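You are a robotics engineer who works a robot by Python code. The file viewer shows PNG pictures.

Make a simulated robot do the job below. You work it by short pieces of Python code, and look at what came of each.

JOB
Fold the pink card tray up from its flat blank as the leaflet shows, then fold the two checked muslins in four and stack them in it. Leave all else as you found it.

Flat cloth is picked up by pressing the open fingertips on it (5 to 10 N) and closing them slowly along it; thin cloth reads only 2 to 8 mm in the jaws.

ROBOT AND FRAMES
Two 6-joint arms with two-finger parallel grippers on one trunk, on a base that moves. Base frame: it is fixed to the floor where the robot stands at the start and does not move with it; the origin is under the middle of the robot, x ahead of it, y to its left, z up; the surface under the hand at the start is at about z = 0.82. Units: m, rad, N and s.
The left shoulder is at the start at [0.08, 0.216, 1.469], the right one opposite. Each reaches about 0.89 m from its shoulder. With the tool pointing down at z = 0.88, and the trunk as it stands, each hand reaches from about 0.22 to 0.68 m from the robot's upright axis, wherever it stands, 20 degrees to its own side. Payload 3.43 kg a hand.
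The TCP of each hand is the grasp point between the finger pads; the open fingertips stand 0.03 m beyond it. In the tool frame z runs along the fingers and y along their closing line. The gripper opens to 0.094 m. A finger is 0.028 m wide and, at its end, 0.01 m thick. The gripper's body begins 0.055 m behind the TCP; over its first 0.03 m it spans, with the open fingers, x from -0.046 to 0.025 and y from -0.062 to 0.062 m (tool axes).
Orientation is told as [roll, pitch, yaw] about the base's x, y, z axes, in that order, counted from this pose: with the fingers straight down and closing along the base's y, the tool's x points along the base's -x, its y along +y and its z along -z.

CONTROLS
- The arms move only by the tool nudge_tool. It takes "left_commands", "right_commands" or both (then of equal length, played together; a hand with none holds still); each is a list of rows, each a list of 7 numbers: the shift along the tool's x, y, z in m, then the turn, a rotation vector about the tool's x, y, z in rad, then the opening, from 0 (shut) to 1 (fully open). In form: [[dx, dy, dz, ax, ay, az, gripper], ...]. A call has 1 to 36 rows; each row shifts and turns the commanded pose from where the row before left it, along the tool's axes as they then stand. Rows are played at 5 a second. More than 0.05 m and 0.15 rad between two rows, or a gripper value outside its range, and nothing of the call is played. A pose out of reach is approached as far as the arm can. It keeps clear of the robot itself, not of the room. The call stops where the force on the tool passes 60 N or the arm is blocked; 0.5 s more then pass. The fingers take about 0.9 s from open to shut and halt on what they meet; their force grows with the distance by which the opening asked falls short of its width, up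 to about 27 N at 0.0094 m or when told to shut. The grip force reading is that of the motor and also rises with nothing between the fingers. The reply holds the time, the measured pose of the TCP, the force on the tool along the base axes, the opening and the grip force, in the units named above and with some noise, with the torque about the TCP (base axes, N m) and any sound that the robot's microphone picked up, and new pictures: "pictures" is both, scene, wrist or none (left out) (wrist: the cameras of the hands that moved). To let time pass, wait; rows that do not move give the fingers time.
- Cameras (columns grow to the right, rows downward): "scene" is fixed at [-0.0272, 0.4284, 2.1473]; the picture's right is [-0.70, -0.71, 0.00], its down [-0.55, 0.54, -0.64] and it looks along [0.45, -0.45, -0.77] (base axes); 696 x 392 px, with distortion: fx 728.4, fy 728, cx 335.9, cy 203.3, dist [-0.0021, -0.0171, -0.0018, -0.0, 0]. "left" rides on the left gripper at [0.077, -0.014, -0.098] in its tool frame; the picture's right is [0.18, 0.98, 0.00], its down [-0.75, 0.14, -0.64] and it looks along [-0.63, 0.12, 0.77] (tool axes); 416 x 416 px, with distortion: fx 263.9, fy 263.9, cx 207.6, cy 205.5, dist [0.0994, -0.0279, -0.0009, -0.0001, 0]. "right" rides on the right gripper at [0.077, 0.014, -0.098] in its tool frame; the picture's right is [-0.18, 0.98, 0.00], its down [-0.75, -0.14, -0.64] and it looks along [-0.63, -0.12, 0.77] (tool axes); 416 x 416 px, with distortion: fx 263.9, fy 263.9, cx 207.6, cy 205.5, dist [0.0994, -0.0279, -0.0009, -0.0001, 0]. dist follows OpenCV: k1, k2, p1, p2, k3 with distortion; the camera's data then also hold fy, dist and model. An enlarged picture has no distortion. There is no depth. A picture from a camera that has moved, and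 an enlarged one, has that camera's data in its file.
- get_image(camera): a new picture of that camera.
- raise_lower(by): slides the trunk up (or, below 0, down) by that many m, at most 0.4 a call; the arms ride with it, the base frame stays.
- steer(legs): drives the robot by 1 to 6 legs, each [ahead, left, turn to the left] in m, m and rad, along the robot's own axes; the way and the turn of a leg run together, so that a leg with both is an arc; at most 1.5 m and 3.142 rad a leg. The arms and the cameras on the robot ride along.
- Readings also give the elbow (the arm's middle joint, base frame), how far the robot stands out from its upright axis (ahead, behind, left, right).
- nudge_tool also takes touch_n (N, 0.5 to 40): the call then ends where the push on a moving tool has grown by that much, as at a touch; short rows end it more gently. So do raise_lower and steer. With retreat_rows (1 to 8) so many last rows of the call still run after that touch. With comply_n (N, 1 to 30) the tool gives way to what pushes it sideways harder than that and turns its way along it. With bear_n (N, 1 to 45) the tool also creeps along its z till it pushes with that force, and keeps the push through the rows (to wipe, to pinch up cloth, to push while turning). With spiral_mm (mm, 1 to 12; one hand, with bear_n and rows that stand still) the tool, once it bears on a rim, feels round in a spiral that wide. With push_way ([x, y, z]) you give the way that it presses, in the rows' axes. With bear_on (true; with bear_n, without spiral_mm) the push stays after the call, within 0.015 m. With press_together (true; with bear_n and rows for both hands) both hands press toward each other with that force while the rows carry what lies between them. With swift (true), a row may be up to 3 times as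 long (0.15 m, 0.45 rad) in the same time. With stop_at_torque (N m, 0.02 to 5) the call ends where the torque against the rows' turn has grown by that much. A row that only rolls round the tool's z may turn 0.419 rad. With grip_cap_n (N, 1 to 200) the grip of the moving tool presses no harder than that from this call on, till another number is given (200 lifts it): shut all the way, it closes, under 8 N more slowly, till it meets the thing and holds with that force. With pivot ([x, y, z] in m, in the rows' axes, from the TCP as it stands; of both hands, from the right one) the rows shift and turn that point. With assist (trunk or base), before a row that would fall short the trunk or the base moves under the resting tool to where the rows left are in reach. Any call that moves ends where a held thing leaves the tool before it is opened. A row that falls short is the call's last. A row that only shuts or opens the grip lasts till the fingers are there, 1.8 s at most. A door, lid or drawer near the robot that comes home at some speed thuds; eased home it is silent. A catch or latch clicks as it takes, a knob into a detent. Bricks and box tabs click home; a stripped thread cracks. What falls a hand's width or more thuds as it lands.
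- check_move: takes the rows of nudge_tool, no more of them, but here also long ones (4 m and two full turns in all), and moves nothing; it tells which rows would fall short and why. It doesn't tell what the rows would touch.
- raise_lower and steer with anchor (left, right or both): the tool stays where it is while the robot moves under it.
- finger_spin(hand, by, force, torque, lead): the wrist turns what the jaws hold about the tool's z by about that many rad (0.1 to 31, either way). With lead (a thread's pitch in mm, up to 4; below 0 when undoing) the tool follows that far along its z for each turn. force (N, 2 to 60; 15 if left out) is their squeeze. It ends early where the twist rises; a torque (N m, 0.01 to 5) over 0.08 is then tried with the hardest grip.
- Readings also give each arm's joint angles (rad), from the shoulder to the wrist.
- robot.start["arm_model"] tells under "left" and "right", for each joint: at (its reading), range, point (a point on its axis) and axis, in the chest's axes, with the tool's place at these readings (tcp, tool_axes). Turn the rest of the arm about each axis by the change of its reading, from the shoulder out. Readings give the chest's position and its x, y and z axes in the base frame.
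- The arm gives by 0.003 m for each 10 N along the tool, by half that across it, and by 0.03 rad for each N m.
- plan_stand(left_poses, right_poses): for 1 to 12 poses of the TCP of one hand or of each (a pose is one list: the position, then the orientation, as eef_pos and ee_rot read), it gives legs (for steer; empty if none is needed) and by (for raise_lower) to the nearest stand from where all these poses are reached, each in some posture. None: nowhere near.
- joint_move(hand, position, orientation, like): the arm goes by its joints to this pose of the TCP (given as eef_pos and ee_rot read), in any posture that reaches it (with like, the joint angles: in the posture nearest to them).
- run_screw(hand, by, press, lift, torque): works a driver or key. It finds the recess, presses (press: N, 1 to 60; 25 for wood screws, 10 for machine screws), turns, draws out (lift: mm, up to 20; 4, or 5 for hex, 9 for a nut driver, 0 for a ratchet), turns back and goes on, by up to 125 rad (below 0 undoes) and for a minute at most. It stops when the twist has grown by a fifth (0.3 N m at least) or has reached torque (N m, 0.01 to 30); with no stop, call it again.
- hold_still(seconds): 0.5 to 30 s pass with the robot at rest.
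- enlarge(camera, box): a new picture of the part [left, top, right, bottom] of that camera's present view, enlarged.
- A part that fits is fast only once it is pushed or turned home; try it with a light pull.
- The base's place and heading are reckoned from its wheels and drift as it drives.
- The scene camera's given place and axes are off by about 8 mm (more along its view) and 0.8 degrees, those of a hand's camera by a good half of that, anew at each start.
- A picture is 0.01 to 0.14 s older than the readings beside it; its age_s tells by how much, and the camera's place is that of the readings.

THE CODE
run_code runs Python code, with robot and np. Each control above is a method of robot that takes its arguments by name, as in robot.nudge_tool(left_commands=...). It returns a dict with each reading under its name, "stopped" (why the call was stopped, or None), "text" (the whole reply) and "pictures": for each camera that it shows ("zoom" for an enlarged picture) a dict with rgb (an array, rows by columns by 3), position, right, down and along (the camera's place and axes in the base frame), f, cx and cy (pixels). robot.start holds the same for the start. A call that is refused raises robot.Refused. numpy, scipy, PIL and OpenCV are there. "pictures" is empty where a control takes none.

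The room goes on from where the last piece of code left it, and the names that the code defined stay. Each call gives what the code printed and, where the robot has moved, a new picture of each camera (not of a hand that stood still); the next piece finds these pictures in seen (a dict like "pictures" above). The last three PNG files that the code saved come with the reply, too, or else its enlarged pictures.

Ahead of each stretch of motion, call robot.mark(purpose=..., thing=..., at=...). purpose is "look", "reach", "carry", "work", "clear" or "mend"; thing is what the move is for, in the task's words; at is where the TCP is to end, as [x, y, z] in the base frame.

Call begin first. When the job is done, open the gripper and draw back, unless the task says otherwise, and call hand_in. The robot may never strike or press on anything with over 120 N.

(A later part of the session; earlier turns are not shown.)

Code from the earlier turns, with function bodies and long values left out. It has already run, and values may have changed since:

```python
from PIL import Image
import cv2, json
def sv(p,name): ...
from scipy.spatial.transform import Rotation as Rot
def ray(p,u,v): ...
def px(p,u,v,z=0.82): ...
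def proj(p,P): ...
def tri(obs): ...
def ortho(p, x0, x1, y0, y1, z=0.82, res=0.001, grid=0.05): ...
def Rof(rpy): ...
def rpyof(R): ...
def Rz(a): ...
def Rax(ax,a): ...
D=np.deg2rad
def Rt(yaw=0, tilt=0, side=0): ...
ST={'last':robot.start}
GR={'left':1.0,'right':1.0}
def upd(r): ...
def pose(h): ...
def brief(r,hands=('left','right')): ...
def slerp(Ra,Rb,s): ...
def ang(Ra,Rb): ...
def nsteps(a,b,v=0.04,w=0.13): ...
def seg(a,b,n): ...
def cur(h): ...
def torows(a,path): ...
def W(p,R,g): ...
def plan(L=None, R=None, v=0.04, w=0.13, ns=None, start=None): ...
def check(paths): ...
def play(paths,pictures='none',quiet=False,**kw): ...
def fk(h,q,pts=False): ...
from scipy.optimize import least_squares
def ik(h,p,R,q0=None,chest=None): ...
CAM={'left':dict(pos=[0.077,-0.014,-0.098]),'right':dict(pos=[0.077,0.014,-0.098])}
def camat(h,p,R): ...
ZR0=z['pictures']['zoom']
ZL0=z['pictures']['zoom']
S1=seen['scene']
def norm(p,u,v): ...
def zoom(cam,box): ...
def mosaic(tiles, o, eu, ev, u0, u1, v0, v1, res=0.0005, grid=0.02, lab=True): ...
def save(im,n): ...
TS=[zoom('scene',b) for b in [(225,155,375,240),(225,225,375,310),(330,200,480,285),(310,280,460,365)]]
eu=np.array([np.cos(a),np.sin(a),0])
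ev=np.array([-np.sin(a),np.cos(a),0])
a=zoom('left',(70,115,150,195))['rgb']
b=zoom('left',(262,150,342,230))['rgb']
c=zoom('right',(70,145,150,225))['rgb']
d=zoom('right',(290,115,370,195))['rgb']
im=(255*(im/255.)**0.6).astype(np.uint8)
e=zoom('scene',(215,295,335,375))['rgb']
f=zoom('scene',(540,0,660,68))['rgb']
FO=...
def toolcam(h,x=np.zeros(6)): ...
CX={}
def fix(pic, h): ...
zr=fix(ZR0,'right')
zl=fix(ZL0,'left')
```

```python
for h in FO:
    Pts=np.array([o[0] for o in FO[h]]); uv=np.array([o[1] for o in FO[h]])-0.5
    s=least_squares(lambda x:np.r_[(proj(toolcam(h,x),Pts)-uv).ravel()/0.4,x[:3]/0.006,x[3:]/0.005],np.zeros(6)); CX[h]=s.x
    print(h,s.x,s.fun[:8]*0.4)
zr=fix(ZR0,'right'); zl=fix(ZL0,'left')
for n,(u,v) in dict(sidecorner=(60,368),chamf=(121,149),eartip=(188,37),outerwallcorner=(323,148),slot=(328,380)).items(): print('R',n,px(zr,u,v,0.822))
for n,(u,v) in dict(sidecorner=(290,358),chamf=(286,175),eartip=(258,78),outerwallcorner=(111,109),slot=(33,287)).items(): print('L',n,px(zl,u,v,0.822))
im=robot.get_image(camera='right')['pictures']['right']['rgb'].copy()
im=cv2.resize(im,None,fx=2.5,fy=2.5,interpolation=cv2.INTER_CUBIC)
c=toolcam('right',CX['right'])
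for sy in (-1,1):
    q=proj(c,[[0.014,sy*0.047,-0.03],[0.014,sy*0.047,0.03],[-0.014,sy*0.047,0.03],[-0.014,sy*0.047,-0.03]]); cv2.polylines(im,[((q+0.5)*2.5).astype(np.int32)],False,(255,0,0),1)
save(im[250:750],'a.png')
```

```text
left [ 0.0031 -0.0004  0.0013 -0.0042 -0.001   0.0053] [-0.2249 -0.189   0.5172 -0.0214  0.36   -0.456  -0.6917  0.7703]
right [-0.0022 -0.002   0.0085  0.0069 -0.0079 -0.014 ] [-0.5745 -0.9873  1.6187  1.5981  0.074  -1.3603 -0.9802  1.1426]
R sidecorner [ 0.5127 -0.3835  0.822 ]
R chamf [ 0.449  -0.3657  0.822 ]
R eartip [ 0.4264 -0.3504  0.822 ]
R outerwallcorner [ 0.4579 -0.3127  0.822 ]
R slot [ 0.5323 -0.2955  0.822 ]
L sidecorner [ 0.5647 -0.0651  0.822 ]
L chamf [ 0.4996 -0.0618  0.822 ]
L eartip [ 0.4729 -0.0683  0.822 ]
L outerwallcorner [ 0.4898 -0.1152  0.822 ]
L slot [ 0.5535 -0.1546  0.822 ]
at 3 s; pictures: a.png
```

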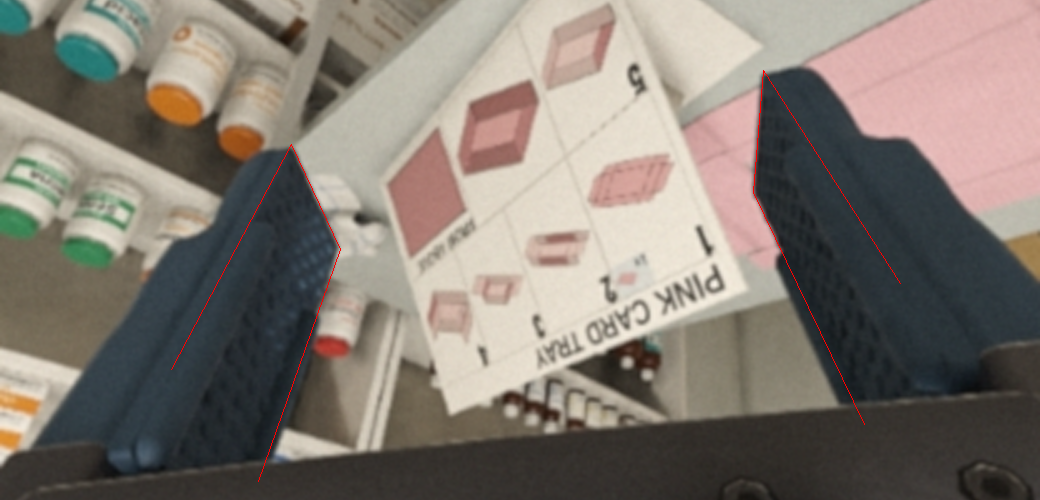

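```python
BC=np.array([0.667,-0.247,0.82]); BA=-10.0
def B(u,v,z): return BC+Rz(D(BA))@np.array([u,v,0])+np.array([0,0,z])
robot.mark(purpose='reach',thing='long walls of the pink card tray',at=[float(x) for x in B(0,0.125,0.12)])
st=B(-0.605,0,0); x,y,hd=ST['last']['robot x, y, heading']
d=Rz(-hd)@(st-np.array([x,y,0.82])); dth=D(BA)-hd
# a leg is an arc: undo the turn's effect on the way
d2=Rz(-dth/2)@d*(dth/2)/np.sin(dth/2)
print(d,d2,dth)
r=upd(robot.steer(legs=[[float(d2[0]),float(d2[1]),float(dth)]])); print(r['text'])
print({k:v for k,v in r['pictures']['scene'].items() if k!='rgb'})
```

```text
[ 0.0704 -0.1392  0.    ] [ 0.082  -0.1329  0.    ] -0.16953292519943294
t: 5.0
left_eef_pos: [0.5659, -0.1762, 1.029]
left_ee_rot: [0.002, 0.0, -0.169]
left_ft_force: [0.1, -0.9, 0.8]
left_ft_torque: [-0.1, 0.17, -0.04]
left_opening: 0.094
left_grip_force: 0.1
left_joint angles: [-0.382, 0.304, 0.0, 1.703, 0.0, -2.007, 0.382]
left_elbow: [0.307, -0.015, 1.134]
right_eef_pos: [0.4427, -0.9831, 1.2455]
right_ee_rot: [-0.164, -0.312, 0.651]
right_ft_force: [-1.4, -1.7, 0.3]
right_ft_torque: [0.11, 0.22, 0.06]
right_opening: 0.094
right_grip_force: 0.1
right_joint angles: [1.009, 1.304, 0.0, 0.48, 0.344, -1.688, -1.745]
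right_elbow: [0.25, -0.697, 1.409]
trunk travel left (down, up): [-0.8, 0.04]
robot x, y, heading: [0.0721, -0.1385, -0.17]
stands out: [0.57, 0.39, 0.37, 0.85]
chest position: [0.0701, -0.1423, 1.4686]
chest axes: [[0.9858, -0.168, -0.0009], [0.168, 0.9858, 0.0023], [0.0005, -0.0024, 1.0]]
{'position': array([-0.0272,  0.4284,  2.1473]), 'right': array([-0.7038, -0.7104,  0.    ]), 'down': array([-0.5484,  0.5433, -0.6357]), 'along': array([ 0.4516, -0.4474, -0.7719]), 'f': 728.4, 'cx': 335.9, 'cy': 203.3, 'fy': 728.0, 'dist': array([-0.0021, -0.0171, -0.0018, -0.    ,  0.    ]), 'model': 'radial', 'age_s': 0.094}
at 5 s; pictures: scene, right, left
```

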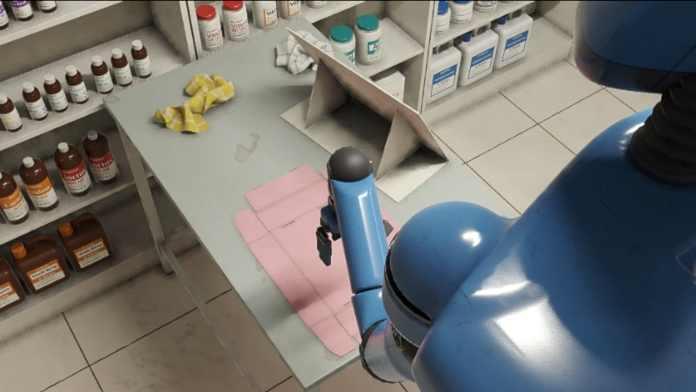

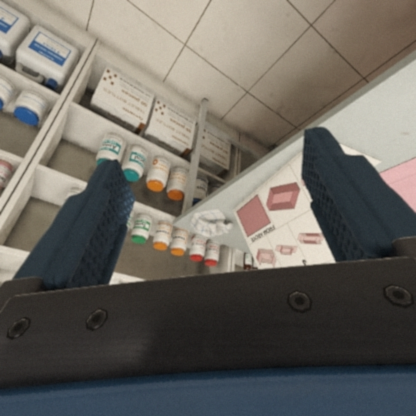

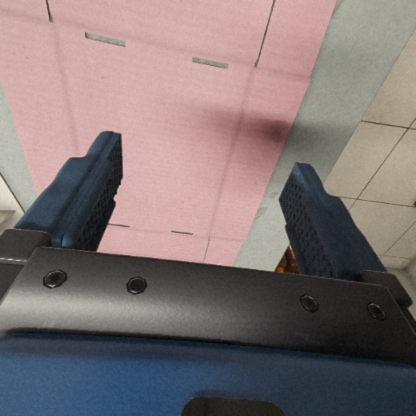

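```python
def tiles(h,boxes): 
    return [fix(zoom(h,b),h) if h!='scene' else zoom(h,b) for b in boxes]
def allt(h,vmax=280,s=150):
    return tiles(h,[(x,y,x+s,y+s) for x in (0,133,416-s) for y in (0,vmax-s)])
TL1=allt('left')
def bax(): a=D(BA); return np.array([np.cos(a),np.sin(a),0]),np.array([-np.sin(a),np.cos(a),0])
eu,ev=bax()
save(mosaic(TL1,B(0,0,0.002),eu,ev,-0.24,0.24,-0.18,0.22,res=0.0004),'a.png')
ZW=fix(zoom('right',(175,190,245,260)),'right'); save(ZW['rgb'][::-1,::-1].copy(),'b.png')
```

```text
at 5 s; pictures: a.png, b.png
```

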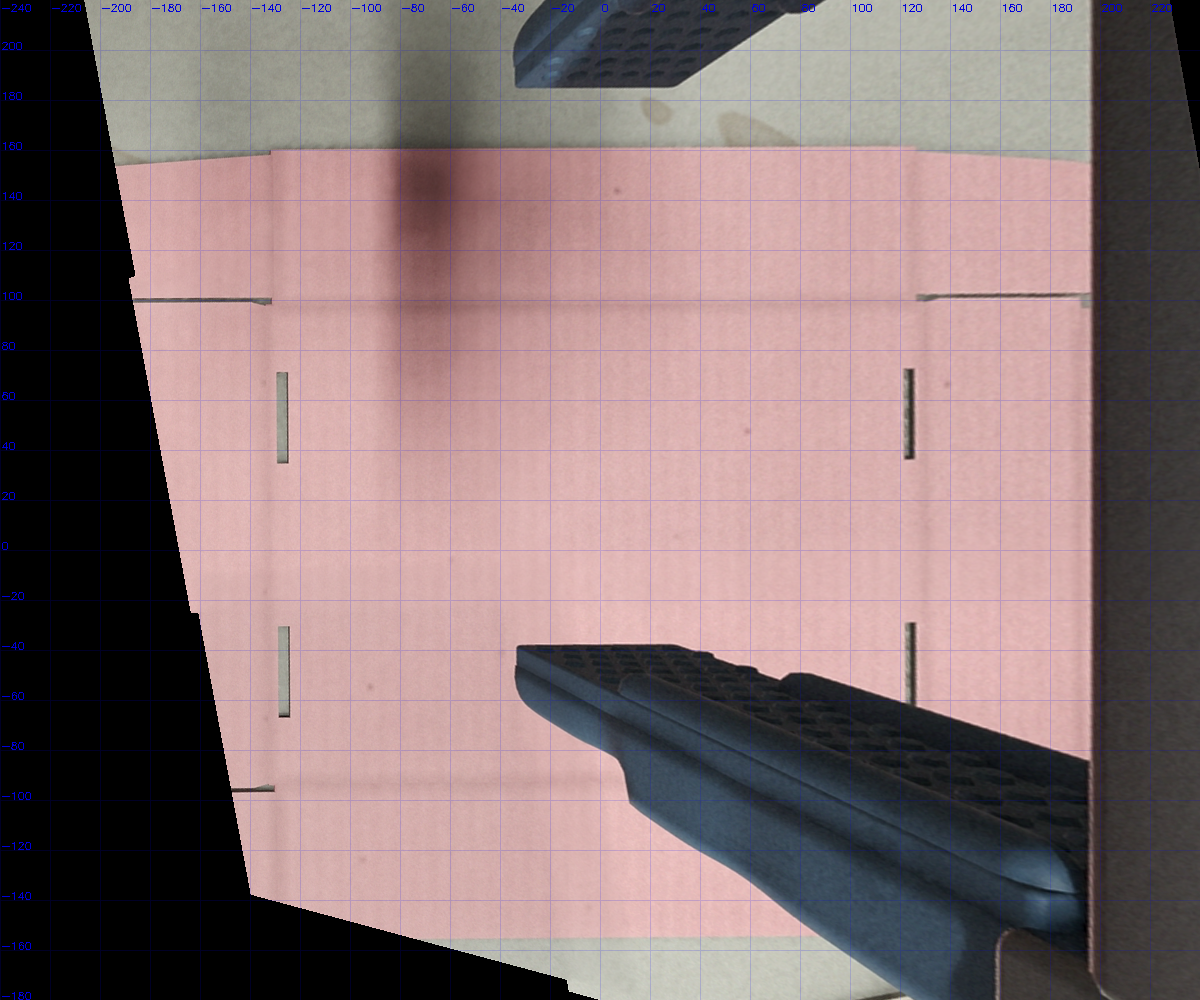

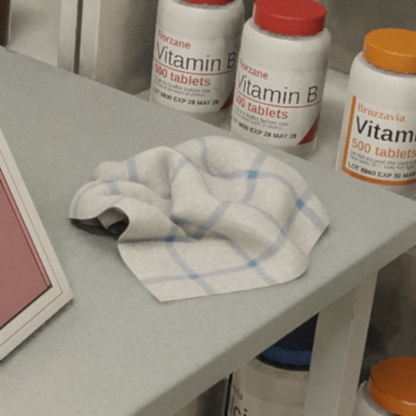

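```python
BC=B(-0.0025,0.003,0); BA=-9.65; eu,ev=bax()
def padpose(tip,R,sy,g):
    # TCP pose that puts the tip edge of the pad on side sy (tool y) at 'tip'
    return W(np.array(tip)-R@np.array([0,sy*0.047*g,0.03]),R,g)
def padtip(h,sy):
    p,R=pose(h); return p+R@np.array([0,sy*ST['last'][h+'_opening']/2,0.03])
def toB(P): return Rz(-D(BA))@(np.array(P)-BC)
def sw(v,z,roll,g=1,u=0):
    return padpose(B(u,v,z),Rt(BA,0,-roll),1,g),padpose(B(u,-v,z),Rt(BA,0,roll),-1,g)
l,r_=sw(0.166,0.03,2.5)
lm=W((pose('left')[0]+l[0])/2+[0,0,0.02],slerp(pose('left')[1],l[1],0.5),1)
P=plan(L=[lm,l],R=[W([0.52,-0.50,1.05],Rt(0,3,0),1),r_])
# let the left hand flow evenly over the whole move
P['left']=seg(cur('left'),l,len(P['right']))
check(P)
robot.mark(purpose='reach',thing='long walls of the pink card tray',at=[float(x) for x in l[0]])
r=play(P,pictures='wrist')
print(toB(padtip('left',1)),toB(padtip('right',-1)))
TL2=allt('left'); TR2=allt('right')
save(mosaic(TL2,B(0,0,0.002),eu,ev,-0.14,0.16,0.0,0.2,res=0.0004),'a.png')
save(mosaic(TR2,B(0,0,0.002),eu,ev,-0.14,0.16,-0.2,0.0,res=0.0004),'b.png')
```

```text
right hand would fall short: row 4, 5, 6, 7, 8, 9, 10, 11, 12, 13, 14 (row 4: joint 5 at its end (1 is at the shoulder); short by 0.015 m and 0.017 rad; another posture of the arm reaches the last pose; with assist the robot looks for a place from which the rows are in reach)
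t 6.5 stopped: None
  left p [ 0.5879 -0.1641  1.0018] rpy [-0.6  0.  -9.7] F [1.6, 1.6, -1.0] open 0.094 gf 0.1 q [-0.33  0.32  0.    1.59  0.01 -1.91  0.34]
  right p [ 0.4627 -0.8565  1.1955] rpy [ -6.3 -14.8  27.2] F [0.3, -3.6, -0.9] open 0.094 gf 0.1 q [ 0.87  0.82  0.    1.34  0.28 -2.01 -1.36]
  >> right hand out of reach, approached as far as the arm can: row 4 (row 4: joint 5 at its end (1 is at the shoulder); short by 0.015 m and 0.017 rad)
[-0.0894  0.1121  0.1513] [-0.0617 -0.6744  0.3517]
at 7 s; pictures: scene, right, left, a.png, b.png
```

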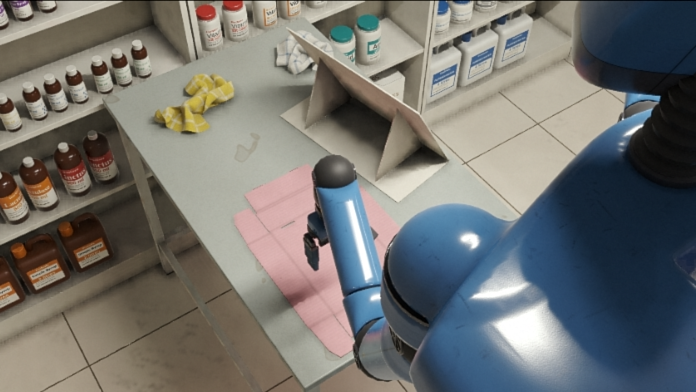

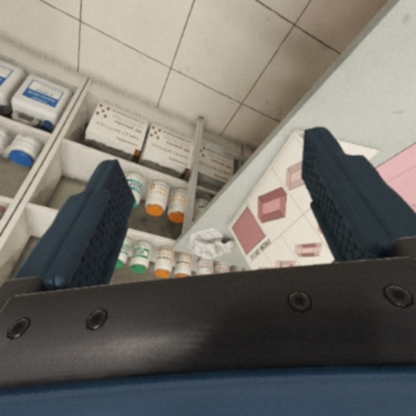

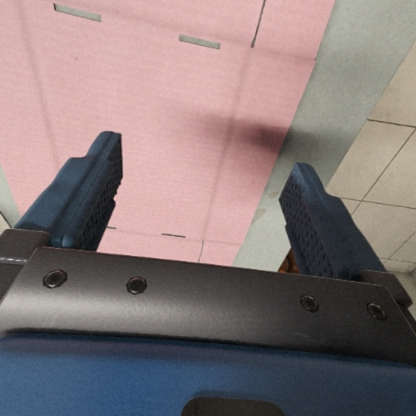

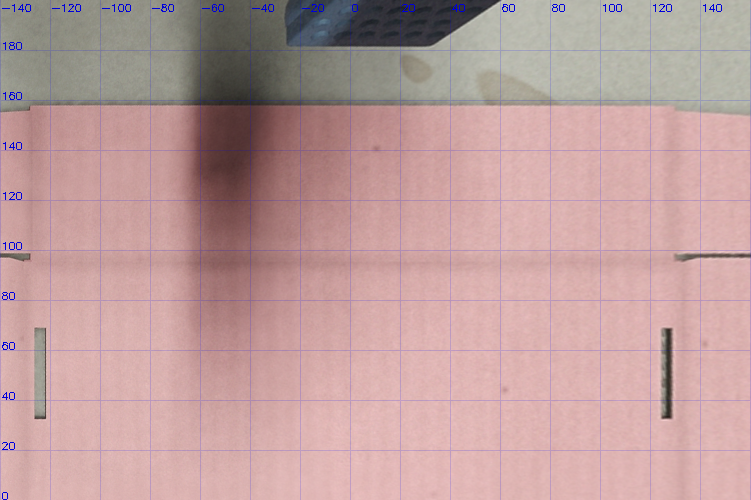

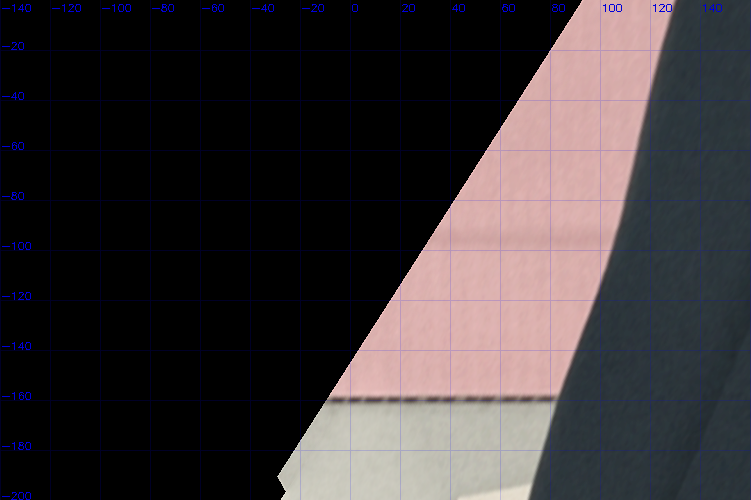

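```python
def ok(paths,show=True):
    n=len(next(iter(paths.values()))); st=max(1,int(np.ceil(n/36)))
    pp={h:(p[::-1][::st][::-1]) for h,p in paths.items()}
    r=robot.check_move(**{h+'_commands':torows(cur(h),p) for h,p in pp.items()})
    good='every row is in reach' in r['text'] and 'short' not in r['text']
    if not good and show: print('CHECK:',r['text'][:700])
    return good
def go(paths,**kw):
    if not ok(paths): raise RuntimeError('not in reach')
    return play(paths,**kw)
def resample(a,wps,n=None,v=0.04,w=0.13,smooth=0.0):
    # evenly timed path through waypoints (rounded corners if smooth>0)
    pts=[a]+list(wps); L=[0]
    for x,y in zip(pts[:-1],pts[1:]): L.append(L[-1]+max(np.linalg.norm(y[0]-x[0])/v,ang(x[1],y[1])/w,abs(y[2]-x[2])/0.3,1e-6))
    if n is None: n=max(1,int(np.ceil(L[-1]-1e-6)))
    def at(s):
        s=min(max(s,0),L[-1]); k=min(np.searchsorted(L,s,side='right')-1,len(pts)-2); t=(s-L[k])/(L[k+1]-L[k]); x,y=pts[k],pts[k+1]
        return (x[0]+(y[0]-x[0])*t,slerp(x[1],y[1],t),x[2]+(y[2]-x[2])*t)
    out=[]
    for s in np.arange(1,n+1)/n*L[-1]:
        m=at(s); e=min(smooth,s,L[-1]-s)
        if e>1e-6:
            x,y=at(s-e),at(s+e); m=((x[0]+2*m[0]+y[0])/4,slerp(m[1],slerp(x[1],y[1],0.5),0.5),m[2])
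        out.append(m)
    return out
def flow(L=None,R=None,v=0.04,w=0.13,smooth=1.0,n=None):
    hs={h:x for h,x in (('left',L),('right',R)) if x is not None}
    N=max([len(resample(cur(h),x,None,v,w)) for h,x in hs.items()]+[n or 1])
    return {h:resample(cur(h),x,N,v,w,smooth) for h,x in hs.items()}
P=flow(L=[l],R=[W([0.50,-0.72,1.06],Rt(10,8,0),1),W([0.55,-0.46,0.96],Rt(BA,0,2.5),1),r_])
r=go(P,pictures='wrist')
print(toB(padtip('left',1)),toB(padtip('right',-1)))
TL2=allt('left'); TR2=allt('right')
save(mosaic(TL2,B(0,0,0.002),eu,ev,-0.14,0.16,0.0,0.2,res=0.0004),'a.png')
save(mosaic(TR2,B(0,0,0.002),eu,ev,-0.14,0.16,-0.2,0.0,res=0.0004),'b.png')
```

```text
t 10.3 stopped: None
  left p [ 0.6858 -0.1243  0.8816] rpy [-2.   0.  -9.6] F [0.6, 0.3, 2.8] open 0.094 gf 0.1 q [-0.17  0.58  0.    0.79  0.04 -1.37  0.16]
  right p [ 0.6448 -0.3617  0.8823] rpy [ 2.3  0.1 -9.7] F [1.2, -3.0, -0.6] open 0.094 gf 0.0 q [-0.16  0.57  0.    0.81  0.04 -1.38  0.15]
[0.0004 0.167  0.03  ] [-0.0003 -0.1656  0.0304]
at 10 s; pictures: scene, right, left, a.png, b.png
```

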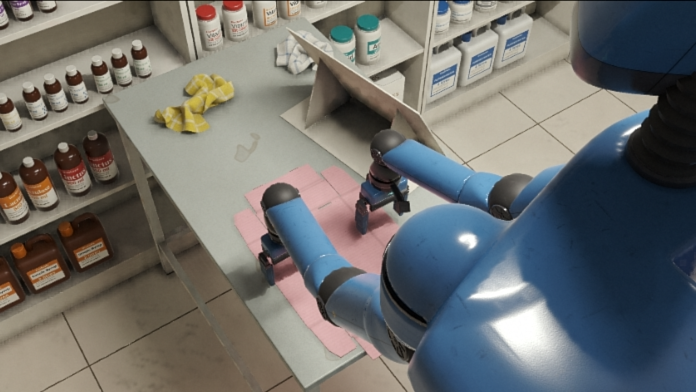

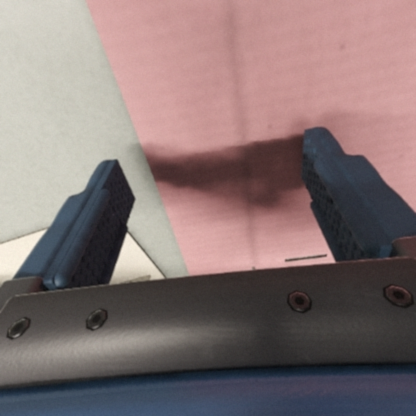

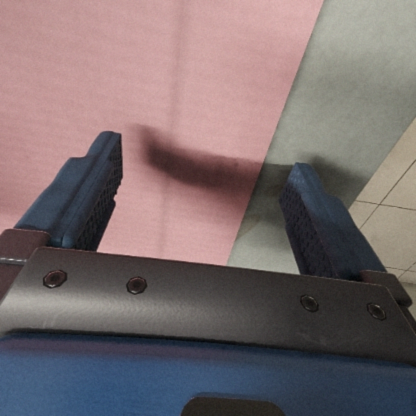

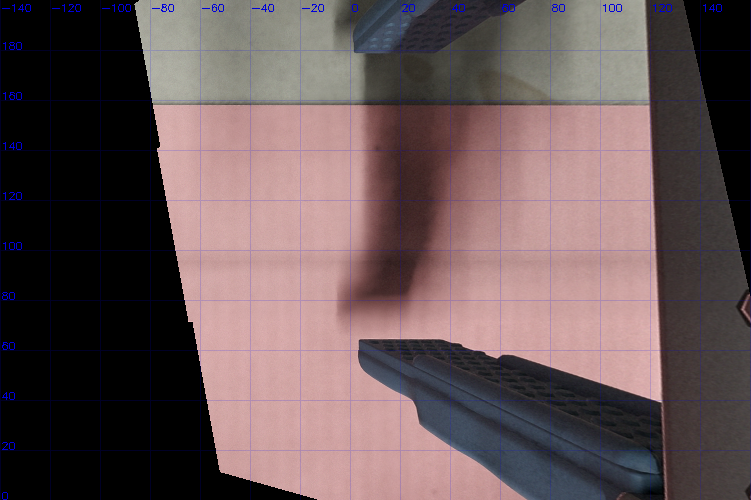

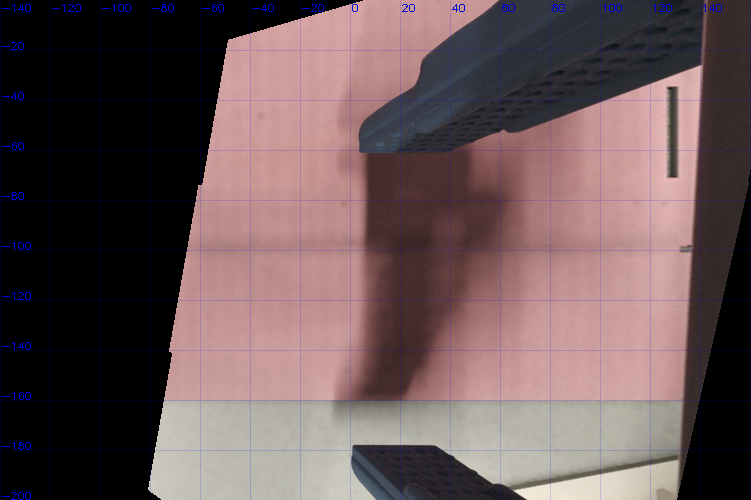

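```python
robot.mark(purpose='reach',thing='long walls of the pink card tray',at=[float(x) for x in sw(0.165,0,2.5)[0][0]])
def shift(h,d,g=None,R=None):
    p,Q=pose(h); return W(p+np.array(d),Q if R is None else R,GR[h] if g is None else g)
P=plan(L=[shift('left',[0,0,-0.023]),shift('left',[0,0,-0.036])],R=[shift('right',[0,0,-0.0234]),shift('right',[0,0,-0.0364])],ns=[3,11])
r=go(P,touch_n=5)
print(r['text'])
print(toB(padtip('left',1)),toB(padtip('right',-1)))
```

```text
t 13.4 stopped: stopped in row 12 (right hand): the force on the tool changed by as much as was asked; the commanded pose now lies on the row's line, as far along as the tool got
  left p [ 0.6861 -0.1245  0.8521] rpy [-2.   0.  -9.7] F [0.5, 0.8, 2.2] open 0.094 gf 0.0 q [-0.17  0.65  0.    0.56  0.04 -1.21  0.16]
  right p [ 0.6454 -0.361   0.8523] rpy [ 2.2  0.1 -9.8] F [-1.9, -3.4, 1.3] open 0.094 gf 0.1 q [-0.16  0.64  0.    0.58  0.04 -1.22  0.15]
t: 13.4
left_eef_pos: [0.6861, -0.1245, 0.8521]
left_ee_rot: [-0.035, 0.0, -0.169]
left_ft_force: [0.5, 0.8, 2.2]
left_ft_torque: [-0.04, 0.17, 0.06]
left_opening: 0.094
left_grip_force: 0.0
left_joint angles: [-0.171, 0.651, 0.0, 0.562, 0.037, -1.206, 0.157]
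left_elbow: [0.419, -0.023, 1.203]
right_eef_pos: [0.6454, -0.361, 0.8523]
right_ee_rot: [0.038, 0.002, -0.171]
right_ft_force: [-1.9, -3.4, 1.3]
right_ft_torque: [0.45, -0.12, -0.16]
right_opening: 0.094
right_grip_force: 0.1
right_joint angles: [-0.161, 0.642, 0.0, 0.579, 0.04, -1.216, 0.148]
right_elbow: [0.359, -0.367, 1.201]
left joints allow a turn about the tool's z of: [3.142, -2.793]
right joints allow a turn about the tool's z of: [2.793, -3.142]
trunk travel left (down, up): [-0.8, 0.04]
robot x, y, heading: [0.072, -0.138, -0.168]
stands out: [0.65, 0.39, 0.37, 0.36]
chest position: [0.0691, -0.1385, 1.4686]
chest axes: [[0.9859, -0.1676, 0.0002], [0.1676, 0.9859, -0.0001], [-0.0002, 0.0001, 1.0]]
stopped in row 12 (right hand): the force on the tool changed by as much as was asked; the commanded pose now lies on the row's line, as far along as the tool got
[0.0008 0.1669 0.0005] [ 0.0001 -0.1648  0.0005]
at 13 s; pictures: scene, right, left
```

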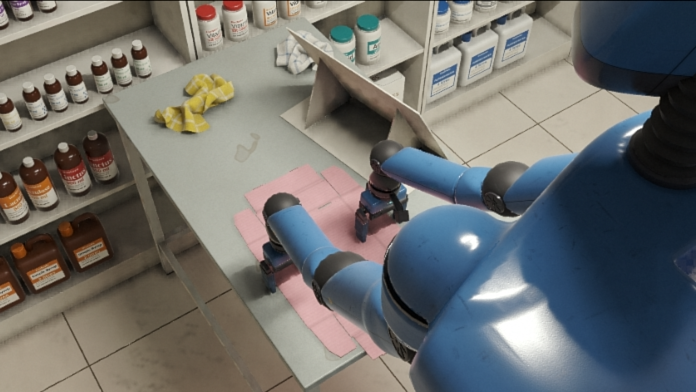

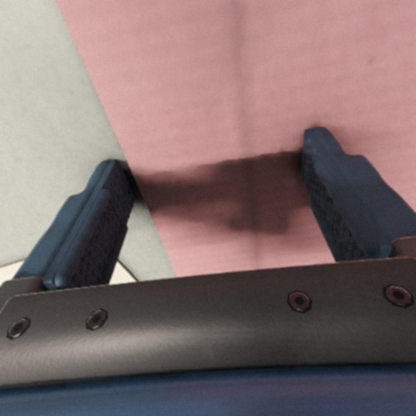

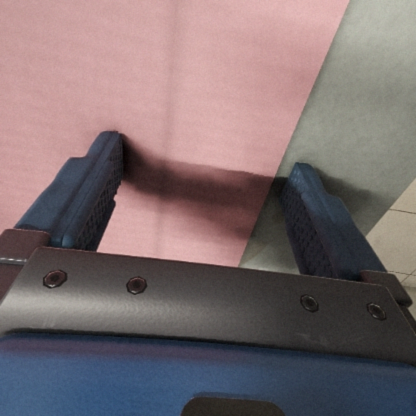

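```python
def Bv(u,v,z): return Rz(D(BA))@np.array([u,v,z],float)
def FB(r,h): return np.round(Rz(-D(BA))@np.array(r[h+'_ft_force']),1)
def rep(r):
    print('L tip',toB(padtip('left',1))*1000,'F',FB(r,'left'),' R tip',toB(padtip('right',-1))*1000,'F',FB(r,'right'))
robot.mark(purpose='work',thing='long walls of the pink card tray',at=[float(x) for x in sw(0.157,0,2.5)[0][0]])
P=plan(L=[shift('left',Bv(0,-0.006,-0.001)),shift('left',Bv(0,-0.0094,-0.0014)),shift('left',Bv(0,-0.0094,-0.0014))],R=[shift('right',Bv(0,0.003,-0.0005)),shift('right',Bv(0,0.0058,-0.0008)),shift('right',Bv(0,0.0058,-0.0008))],ns=[2,3,2])
r=play(P); rep(r)
def two(bl,br,name='a.png',flip=True):
    a=zoom('left',bl)['rgb']; b=zoom('right',br)['rgb']
    if flip: a=a[::-1,::-1]; b=b[::-1,::-1]
    save(np.hstack([a,b]),name)
two((245,135,325,215),(85,135,165,215))
```

```text
t 14.9 stopped: None
  left p [ 0.6843 -0.1333  0.8517] rpy [-1.6  0.  -9.6] F [1.6, 5.7, 3.0] open 0.094 gf 0.1 q [-0.19  0.67  0.    0.53  0.03 -1.19  0.18]
  right p [ 0.6455 -0.3565  0.8521] rpy [ 2.1  0.  -9.7] F [-0.6, -5.7, -0.3] open 0.094 gf 0.2 q [-0.17  0.64  0.    0.57  0.04 -1.21  0.16]
L tip [  0.4578 158.1176   0.3959] F [0.6 5.9 3. ]  R tip [  -0.3852 -160.4279    0.3819] F [ 0.4 -5.7 -0.3]
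at 15 s; pictures: scene, right, left, a.png
```

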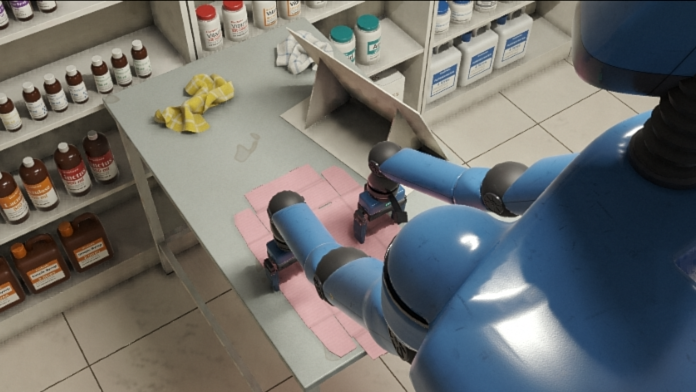

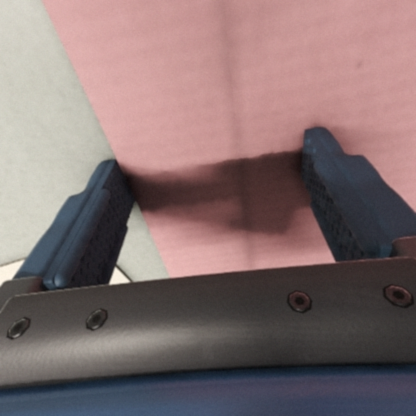

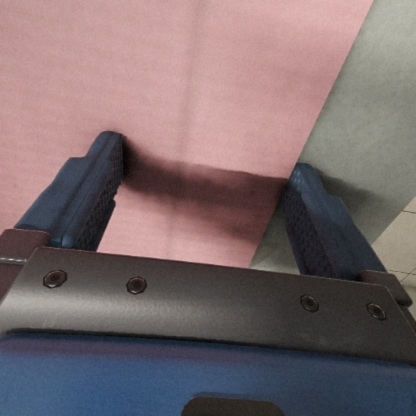

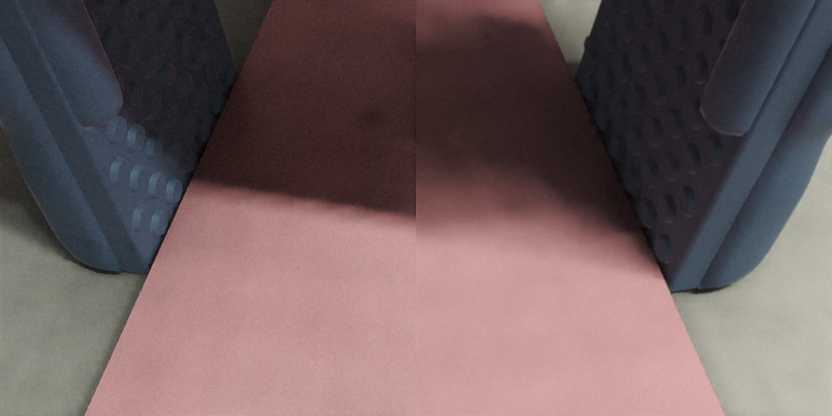

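```python
LW=0.063
def tipmove(h,sy,d,axis,deg,g=None,base=None):
    # move the pad tip by d (base frame) and turn the hand about it
    p,R,g0=base if base else cur(h); tip=p+R@np.array([0,sy*0.047*g0,0.03])
    return padpose(tip+np.array(d),Rax(axis,D(deg))@R,sy,g0 if g is None else g)
Lw=[];Rw=[]
Lw.append(tipmove('left',1,Bv(0,-0.0006,0),eu,0)); Rw.append(tipmove('right',-1,Bv(0,0.0006,0),eu,0))
for hgt in np.linspace(0.0015,0.015,7):
    inw=LW-np.sqrt(LW**2-hgt**2)+0.0007; rl=np.rad2deg(np.arcsin(hgt/0.094))
    Lw.append(tipmove('left',1,Bv(0,-inw,hgt+0.0008),eu,rl)); Rw.append(tipmove('right',-1,Bv(0,inw,hgt+0.0004),eu,-rl))
P={'left':Lw,'right':Rw}
r=play(P); rep(r); print(toB(padtip('left',-1))*1000,toB(padtip('right',1))*1000)
two((245,135,325,215),(85,135,165,215))
sv(zoom('scene',(215,155,415,305)),'b.png')
```

```text
t 16.9 stopped: None
  left p [ 0.6829 -0.1422  0.8592] rpy [ 6.7 -0.2 -9.7] F [0.8, 1.1, 3.6] open 0.0938 gf 0.2 q [-0.26  0.7   0.    0.48 -0.12 -1.21  0.3 ]
  right p [ 0.6467 -0.3494  0.8594] rpy [-6.6  0.  -9.9] F [0.1, -4.4, 0.1] open 0.094 gf 0.2 q [-0.24  0.68  0.    0.53 -0.12 -1.24  0.28]
L tip [  0.6909 153.0485  14.88  ] F [0.6 1.2 3.6]  R tip [  -0.5953 -157.5006   14.9913] F [ 0.8 -4.3  0.1]
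[ 0.6701 59.8898  3.9305] [ -0.168  -64.1224   4.2051]
at 17 s; pictures: scene, right, left, a.png, b.png
```

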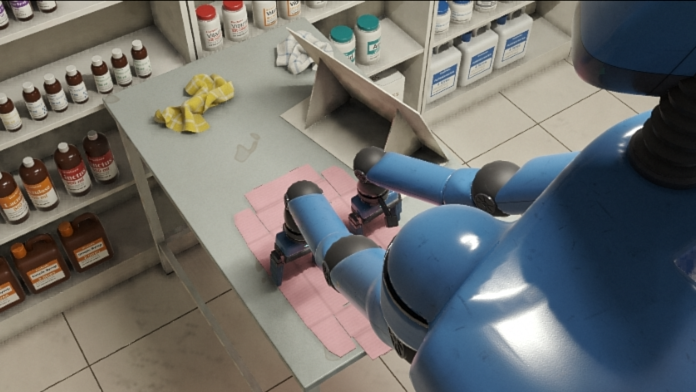

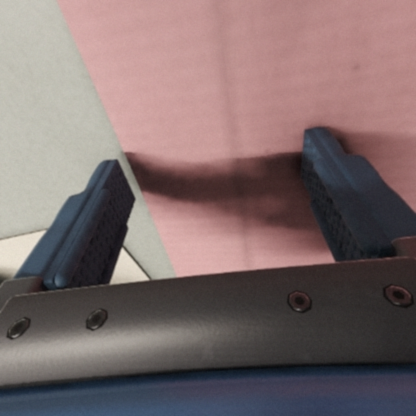

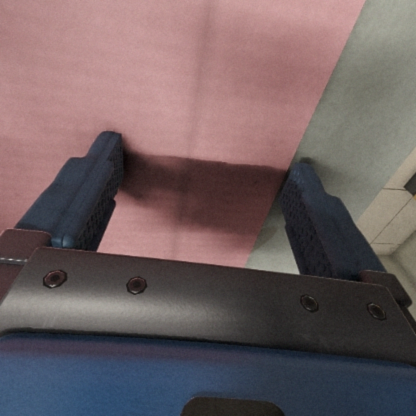

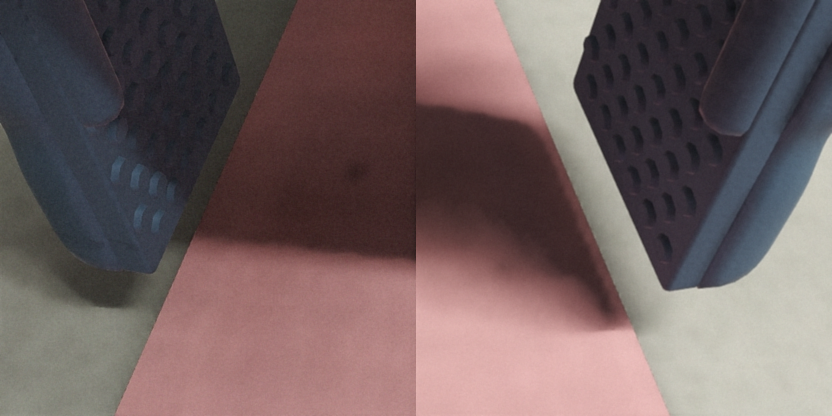

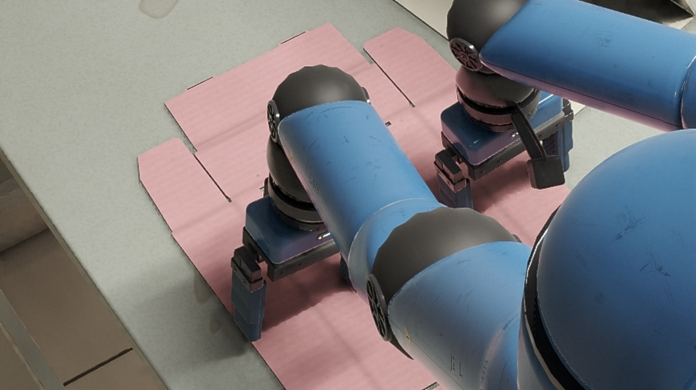

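```python
TL3=allt('left'); TR3=allt('right')
save(mosaic(TL3,B(0,0,0.002),eu,ev,-0.08,0.14,0.02,0.18,res=0.00025,grid=0.01),'a.png')
save(mosaic(TR3,B(0,0,0.002),eu,ev,-0.08,0.14,-0.18,-0.02,res=0.00025,grid=0.01),'b.png')
sv(zoom('scene',(225,180,305,235)),'c.png')
```

```text
at 17 s; pictures: a.png, b.png, c.png
```

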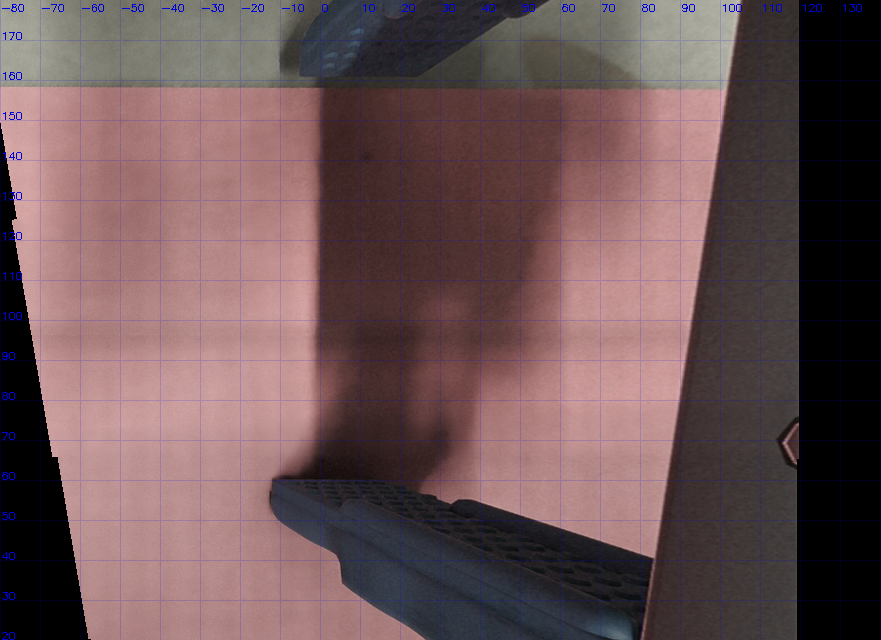

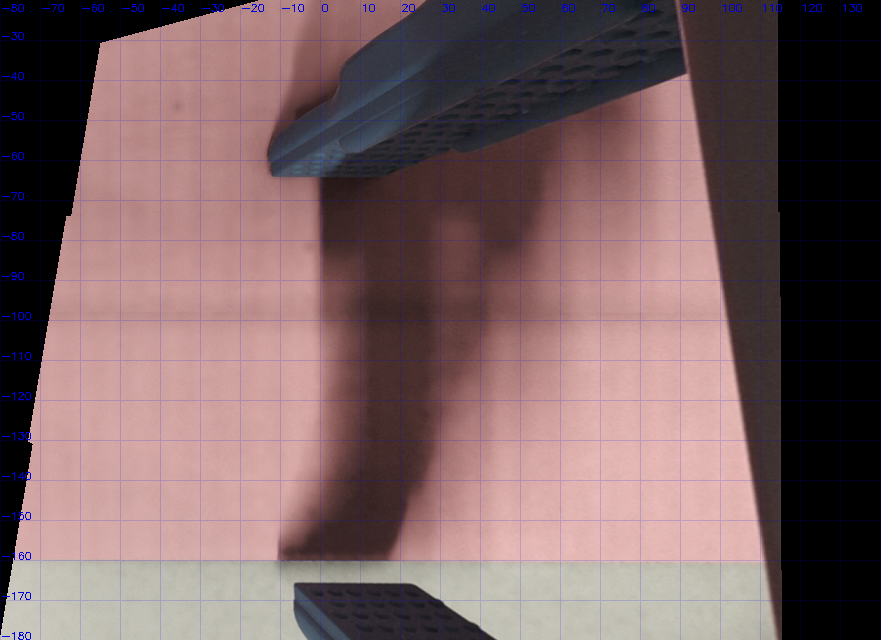

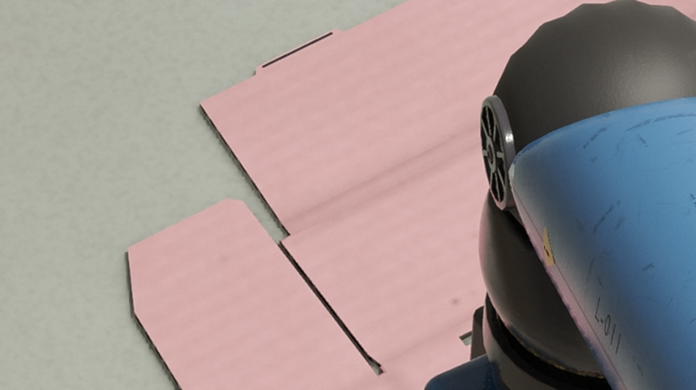

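```python
def sw2(vl,vr,z,roll,g=1,u=0):
    return padpose(B(u,vl,z),Rt(BA,0,-roll),1,g),padpose(B(u,vr,z),Rt(BA,0,roll),-1,g)
robot.mark(purpose='mend',thing='long walls of the pink card tray',at=[float(x) for x in sw2(0.158,-0.160,0,3)[0][0]])
a1=sw2(0.162,-0.164,0.005,1.0); a2=sw2(0.1612,-0.1632,0.0005,3.0); a3=sw2(0.1612,-0.1632,-0.003,3.0)
P=plan(L=[a1[0],a2[0],a3[0],a3[0]],R=[a1[1],a2[1],a3[1],a3[1]],ns=[2,2,2,2])
r=play(P); rep(r); print(toB(padtip('left',-1))*1000,toB(padtip('right',1))*1000)
P=plan(L=[shift('left',Bv(0,-0.0065,0))]*2,R=[shift('right',Bv(0,0.0065,0))]*2,ns=[4,2])
r=play(P); rep(r); print(toB(padtip('left',-1))*1000,toB(padtip('right',1))*1000)
two((245,135,325,215),(85,135,165,215))
```

```text
t 18.6 stopped: None
  left p [ 0.6849 -0.1288  0.8523] rpy [-2.3  0.  -9.7] F [-2.6, 0.6, 8.2] open 0.0938 gf 0.1 q [-0.18  0.67  0.    0.53  0.04 -1.19  0.16]
  right p [ 0.6458 -0.3598  0.8526] rpy [ 2.5 -0.1 -9.4] F [-0.3, -1.7, 5.4] open 0.0938 gf 0.1 q [-0.16  0.65  0.    0.56  0.04 -1.2   0.14]
L tip [  0.3409 162.1756   0.4485] F [-2.7  0.2  8.2]  R tip [   0.7557 -163.3072    0.5662] F [-0.  -1.7  5.4]
[ 0.2869 68.4507  4.1995] [  0.3329 -69.5989   4.692 ]
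t 19.9 stopped: None
  left p [ 0.684  -0.1326  0.8518] rpy [-1.8  0.  -9.7] F [2.6, 6.3, 7.3] open 0.094 gf 0.1 q [-0.19  0.67  0.    0.52  0.03 -1.19  0.18]
  right p [ 0.6465 -0.3561  0.8518] rpy [ 1.7  0.  -9.4] F [-2.4, -9.0, 6.7] open 0.094 gf 0.1 q [-0.17  0.66  0.    0.53  0.03 -1.19  0.16]
L tip [  0.0908 158.6633   0.3576] F [1.5 6.6 7.3]  R tip [   0.7639 -160.0864    0.4037] F [-0.9 -9.3  6.7]
[ 0.0367 64.7085  3.2712] [  0.3482 -66.1296   3.2233]
at 20 s; pictures: scene, right, left, a.png
```

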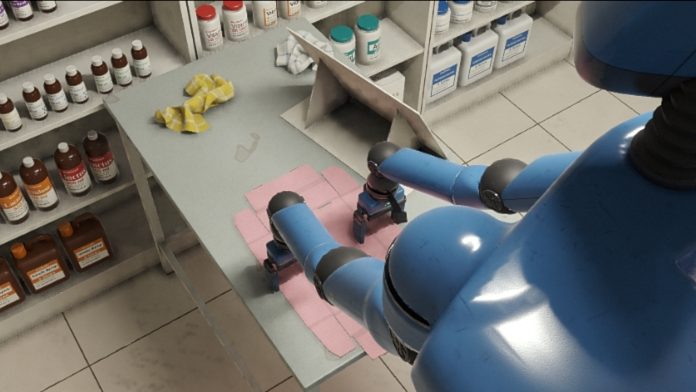

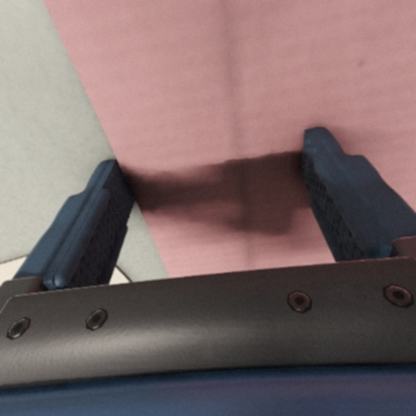

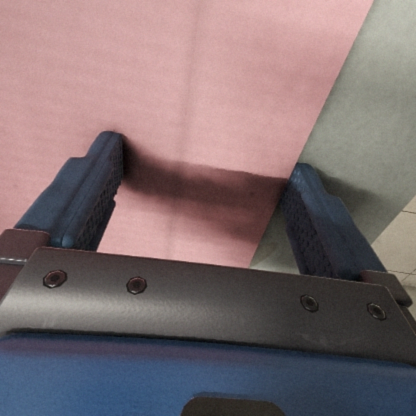

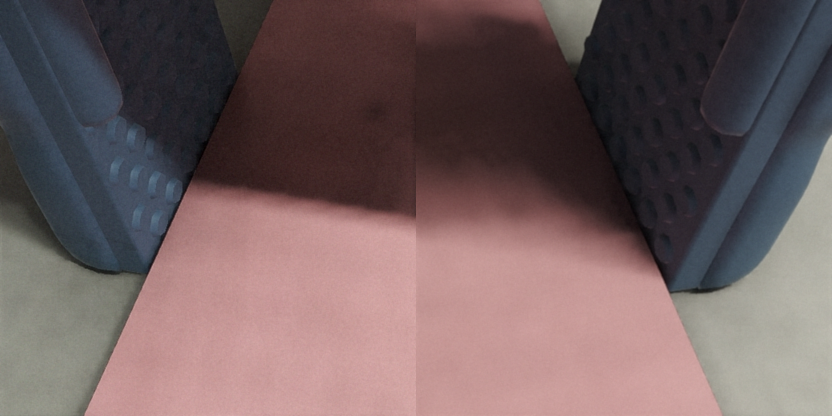

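```python
robot.mark(purpose='work',thing='long walls of the pink card tray',at=[float(x) for x in sw2(0.157,-0.159,0.005,0)[0][0]])
Lw=[tipmove('left',1,Bv(0,-0.0015,0),eu,0),tipmove('left',1,Bv(0,-0.003,0.001),eu,0)]
Rw=[tipmove('right',-1,Bv(0,0.0015,0),eu,0),tipmove('right',-1,Bv(0,0.003,0.001),eu,0)]
for z,rl in [(0.0035,0),(0.006,1),(0.0085,2.2),(0.0085,2.2),(0.0085,2.2)]:
    Lw.append(tipmove('left',1,Bv(0,-0.0032,z),eu,rl)); Rw.append(tipmove('right',-1,Bv(0,0.0032,z),eu,-rl))
r=play({'left':Lw,'right':Rw}); rep(r); print(toB(padtip('left',-1))*1000,toB(padtip('right',1))*1000)
two((245,135,325,215),(85,135,165,215))
sv(zoom('scene',(225,170,345,250)),'b.png')
```

```text
t 21.4 stopped: None
  left p [ 0.6837 -0.134   0.855 ] rpy [ 0.   0.3 -9.5] F [3.3, 12.6, 0.9] open 0.094 gf 0.0 q [-0.2   0.66  0.    0.56  0.   -1.22  0.21]
  right p [ 0.6469 -0.3547  0.8548] rpy [ 0.   0.3 -9.7] F [-3.6, -16.3, -0.4] open 0.094 gf 0.4 q [-0.19  0.65  0.    0.57  0.   -1.23  0.19]
L tip [ -0.2607 158.1848   5.0004] F [ 1.1 13.   0.9]  R tip [   0.5426 -159.5605    4.8004] F [ -0.8 -16.7  -0.4]
[-0.0328 64.185   5.0004] [  0.5968 -65.5605   4.8004]
at 21 s; pictures: scene, right, left, a.png, b.png
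```

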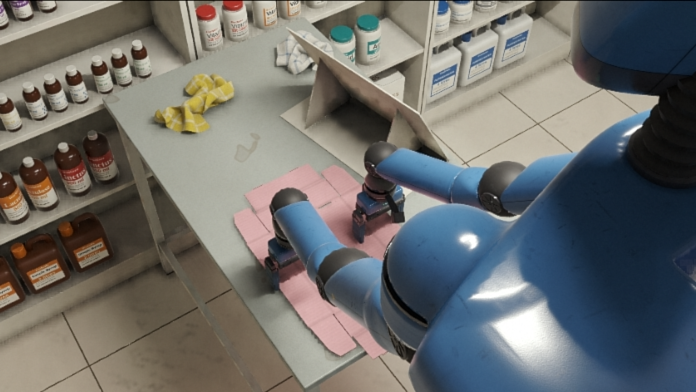

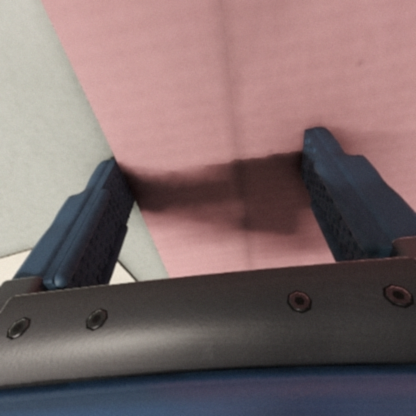

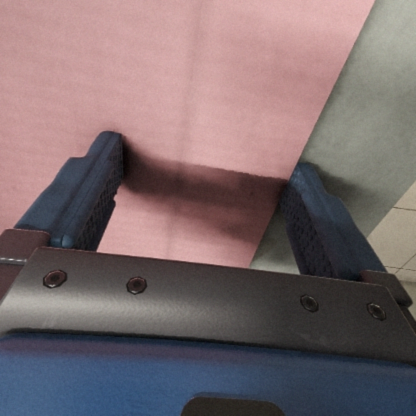

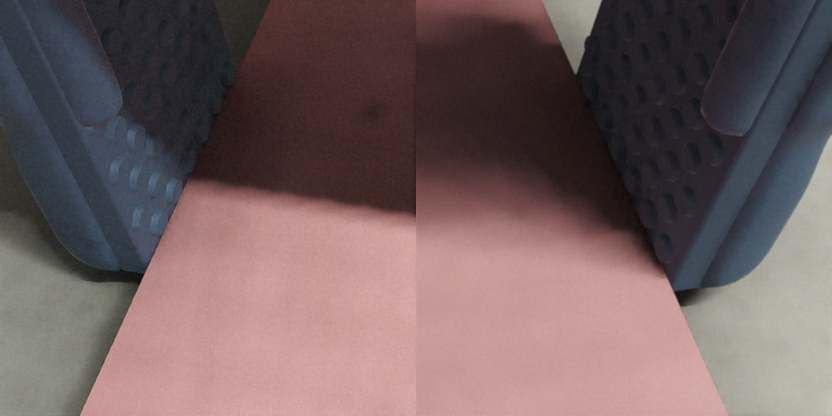

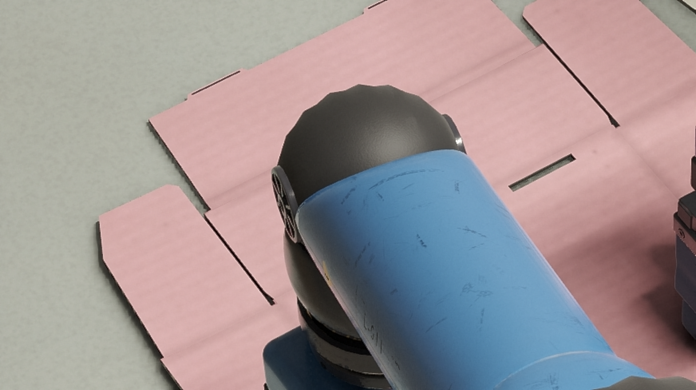

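```python
robot.mark(purpose='work',thing='long walls of the pink card tray',at=[float(x) for x in sw2(0.14,-0.141,0.044,0)[0][0]])
L_=0.0625; th0=np.arcsin(0.0046/L_); Lw=[];Rw=[]
for th in D(np.linspace(7,45,11)):
    inw=L_*(np.cos(th0)-np.cos(th))-0.0015*th/D(45); up=L_*(np.sin(th)-np.sin(th0))-0.001*th/D(45)
    Lw.append(tipmove('left',1,Bv(0,-inw,up),eu,0)); Rw.append(tipmove('right',-1,Bv(0,inw,up),eu,0))
r=play({'left':Lw,'right':Rw}); rep(r)
two((245,135,325,215),(85,135,165,215))
sv(zoom('scene',(215,155,415,305)),'b.png')
```

```text
t 24.0 stopped: None
  left p [ 0.6804 -0.1556  0.8947] rpy [-0.9  0.2 -9.5] F [0.2, 0.7, 0.1] open 0.094 gf 0.1 q [-0.24  0.6   0.    0.81  0.02 -1.4   0.24]
  right p [ 0.6506 -0.3335  0.8943] rpy [ 0.8  0.2 -9.3] F [-0.5, -1.9, -0.6] open 0.094 gf 0.2 q [-0.22  0.59  0.    0.82  0.01 -1.41  0.21]
L tip [  0.1657 135.8514  43.952 ] F [0.1 0.7 0.1]  R tip [   0.9902 -137.6156   43.6452] F [-0.2 -2.  -0.6]
at 24 s; pictures: scene, right, left, a.png, b.png
```

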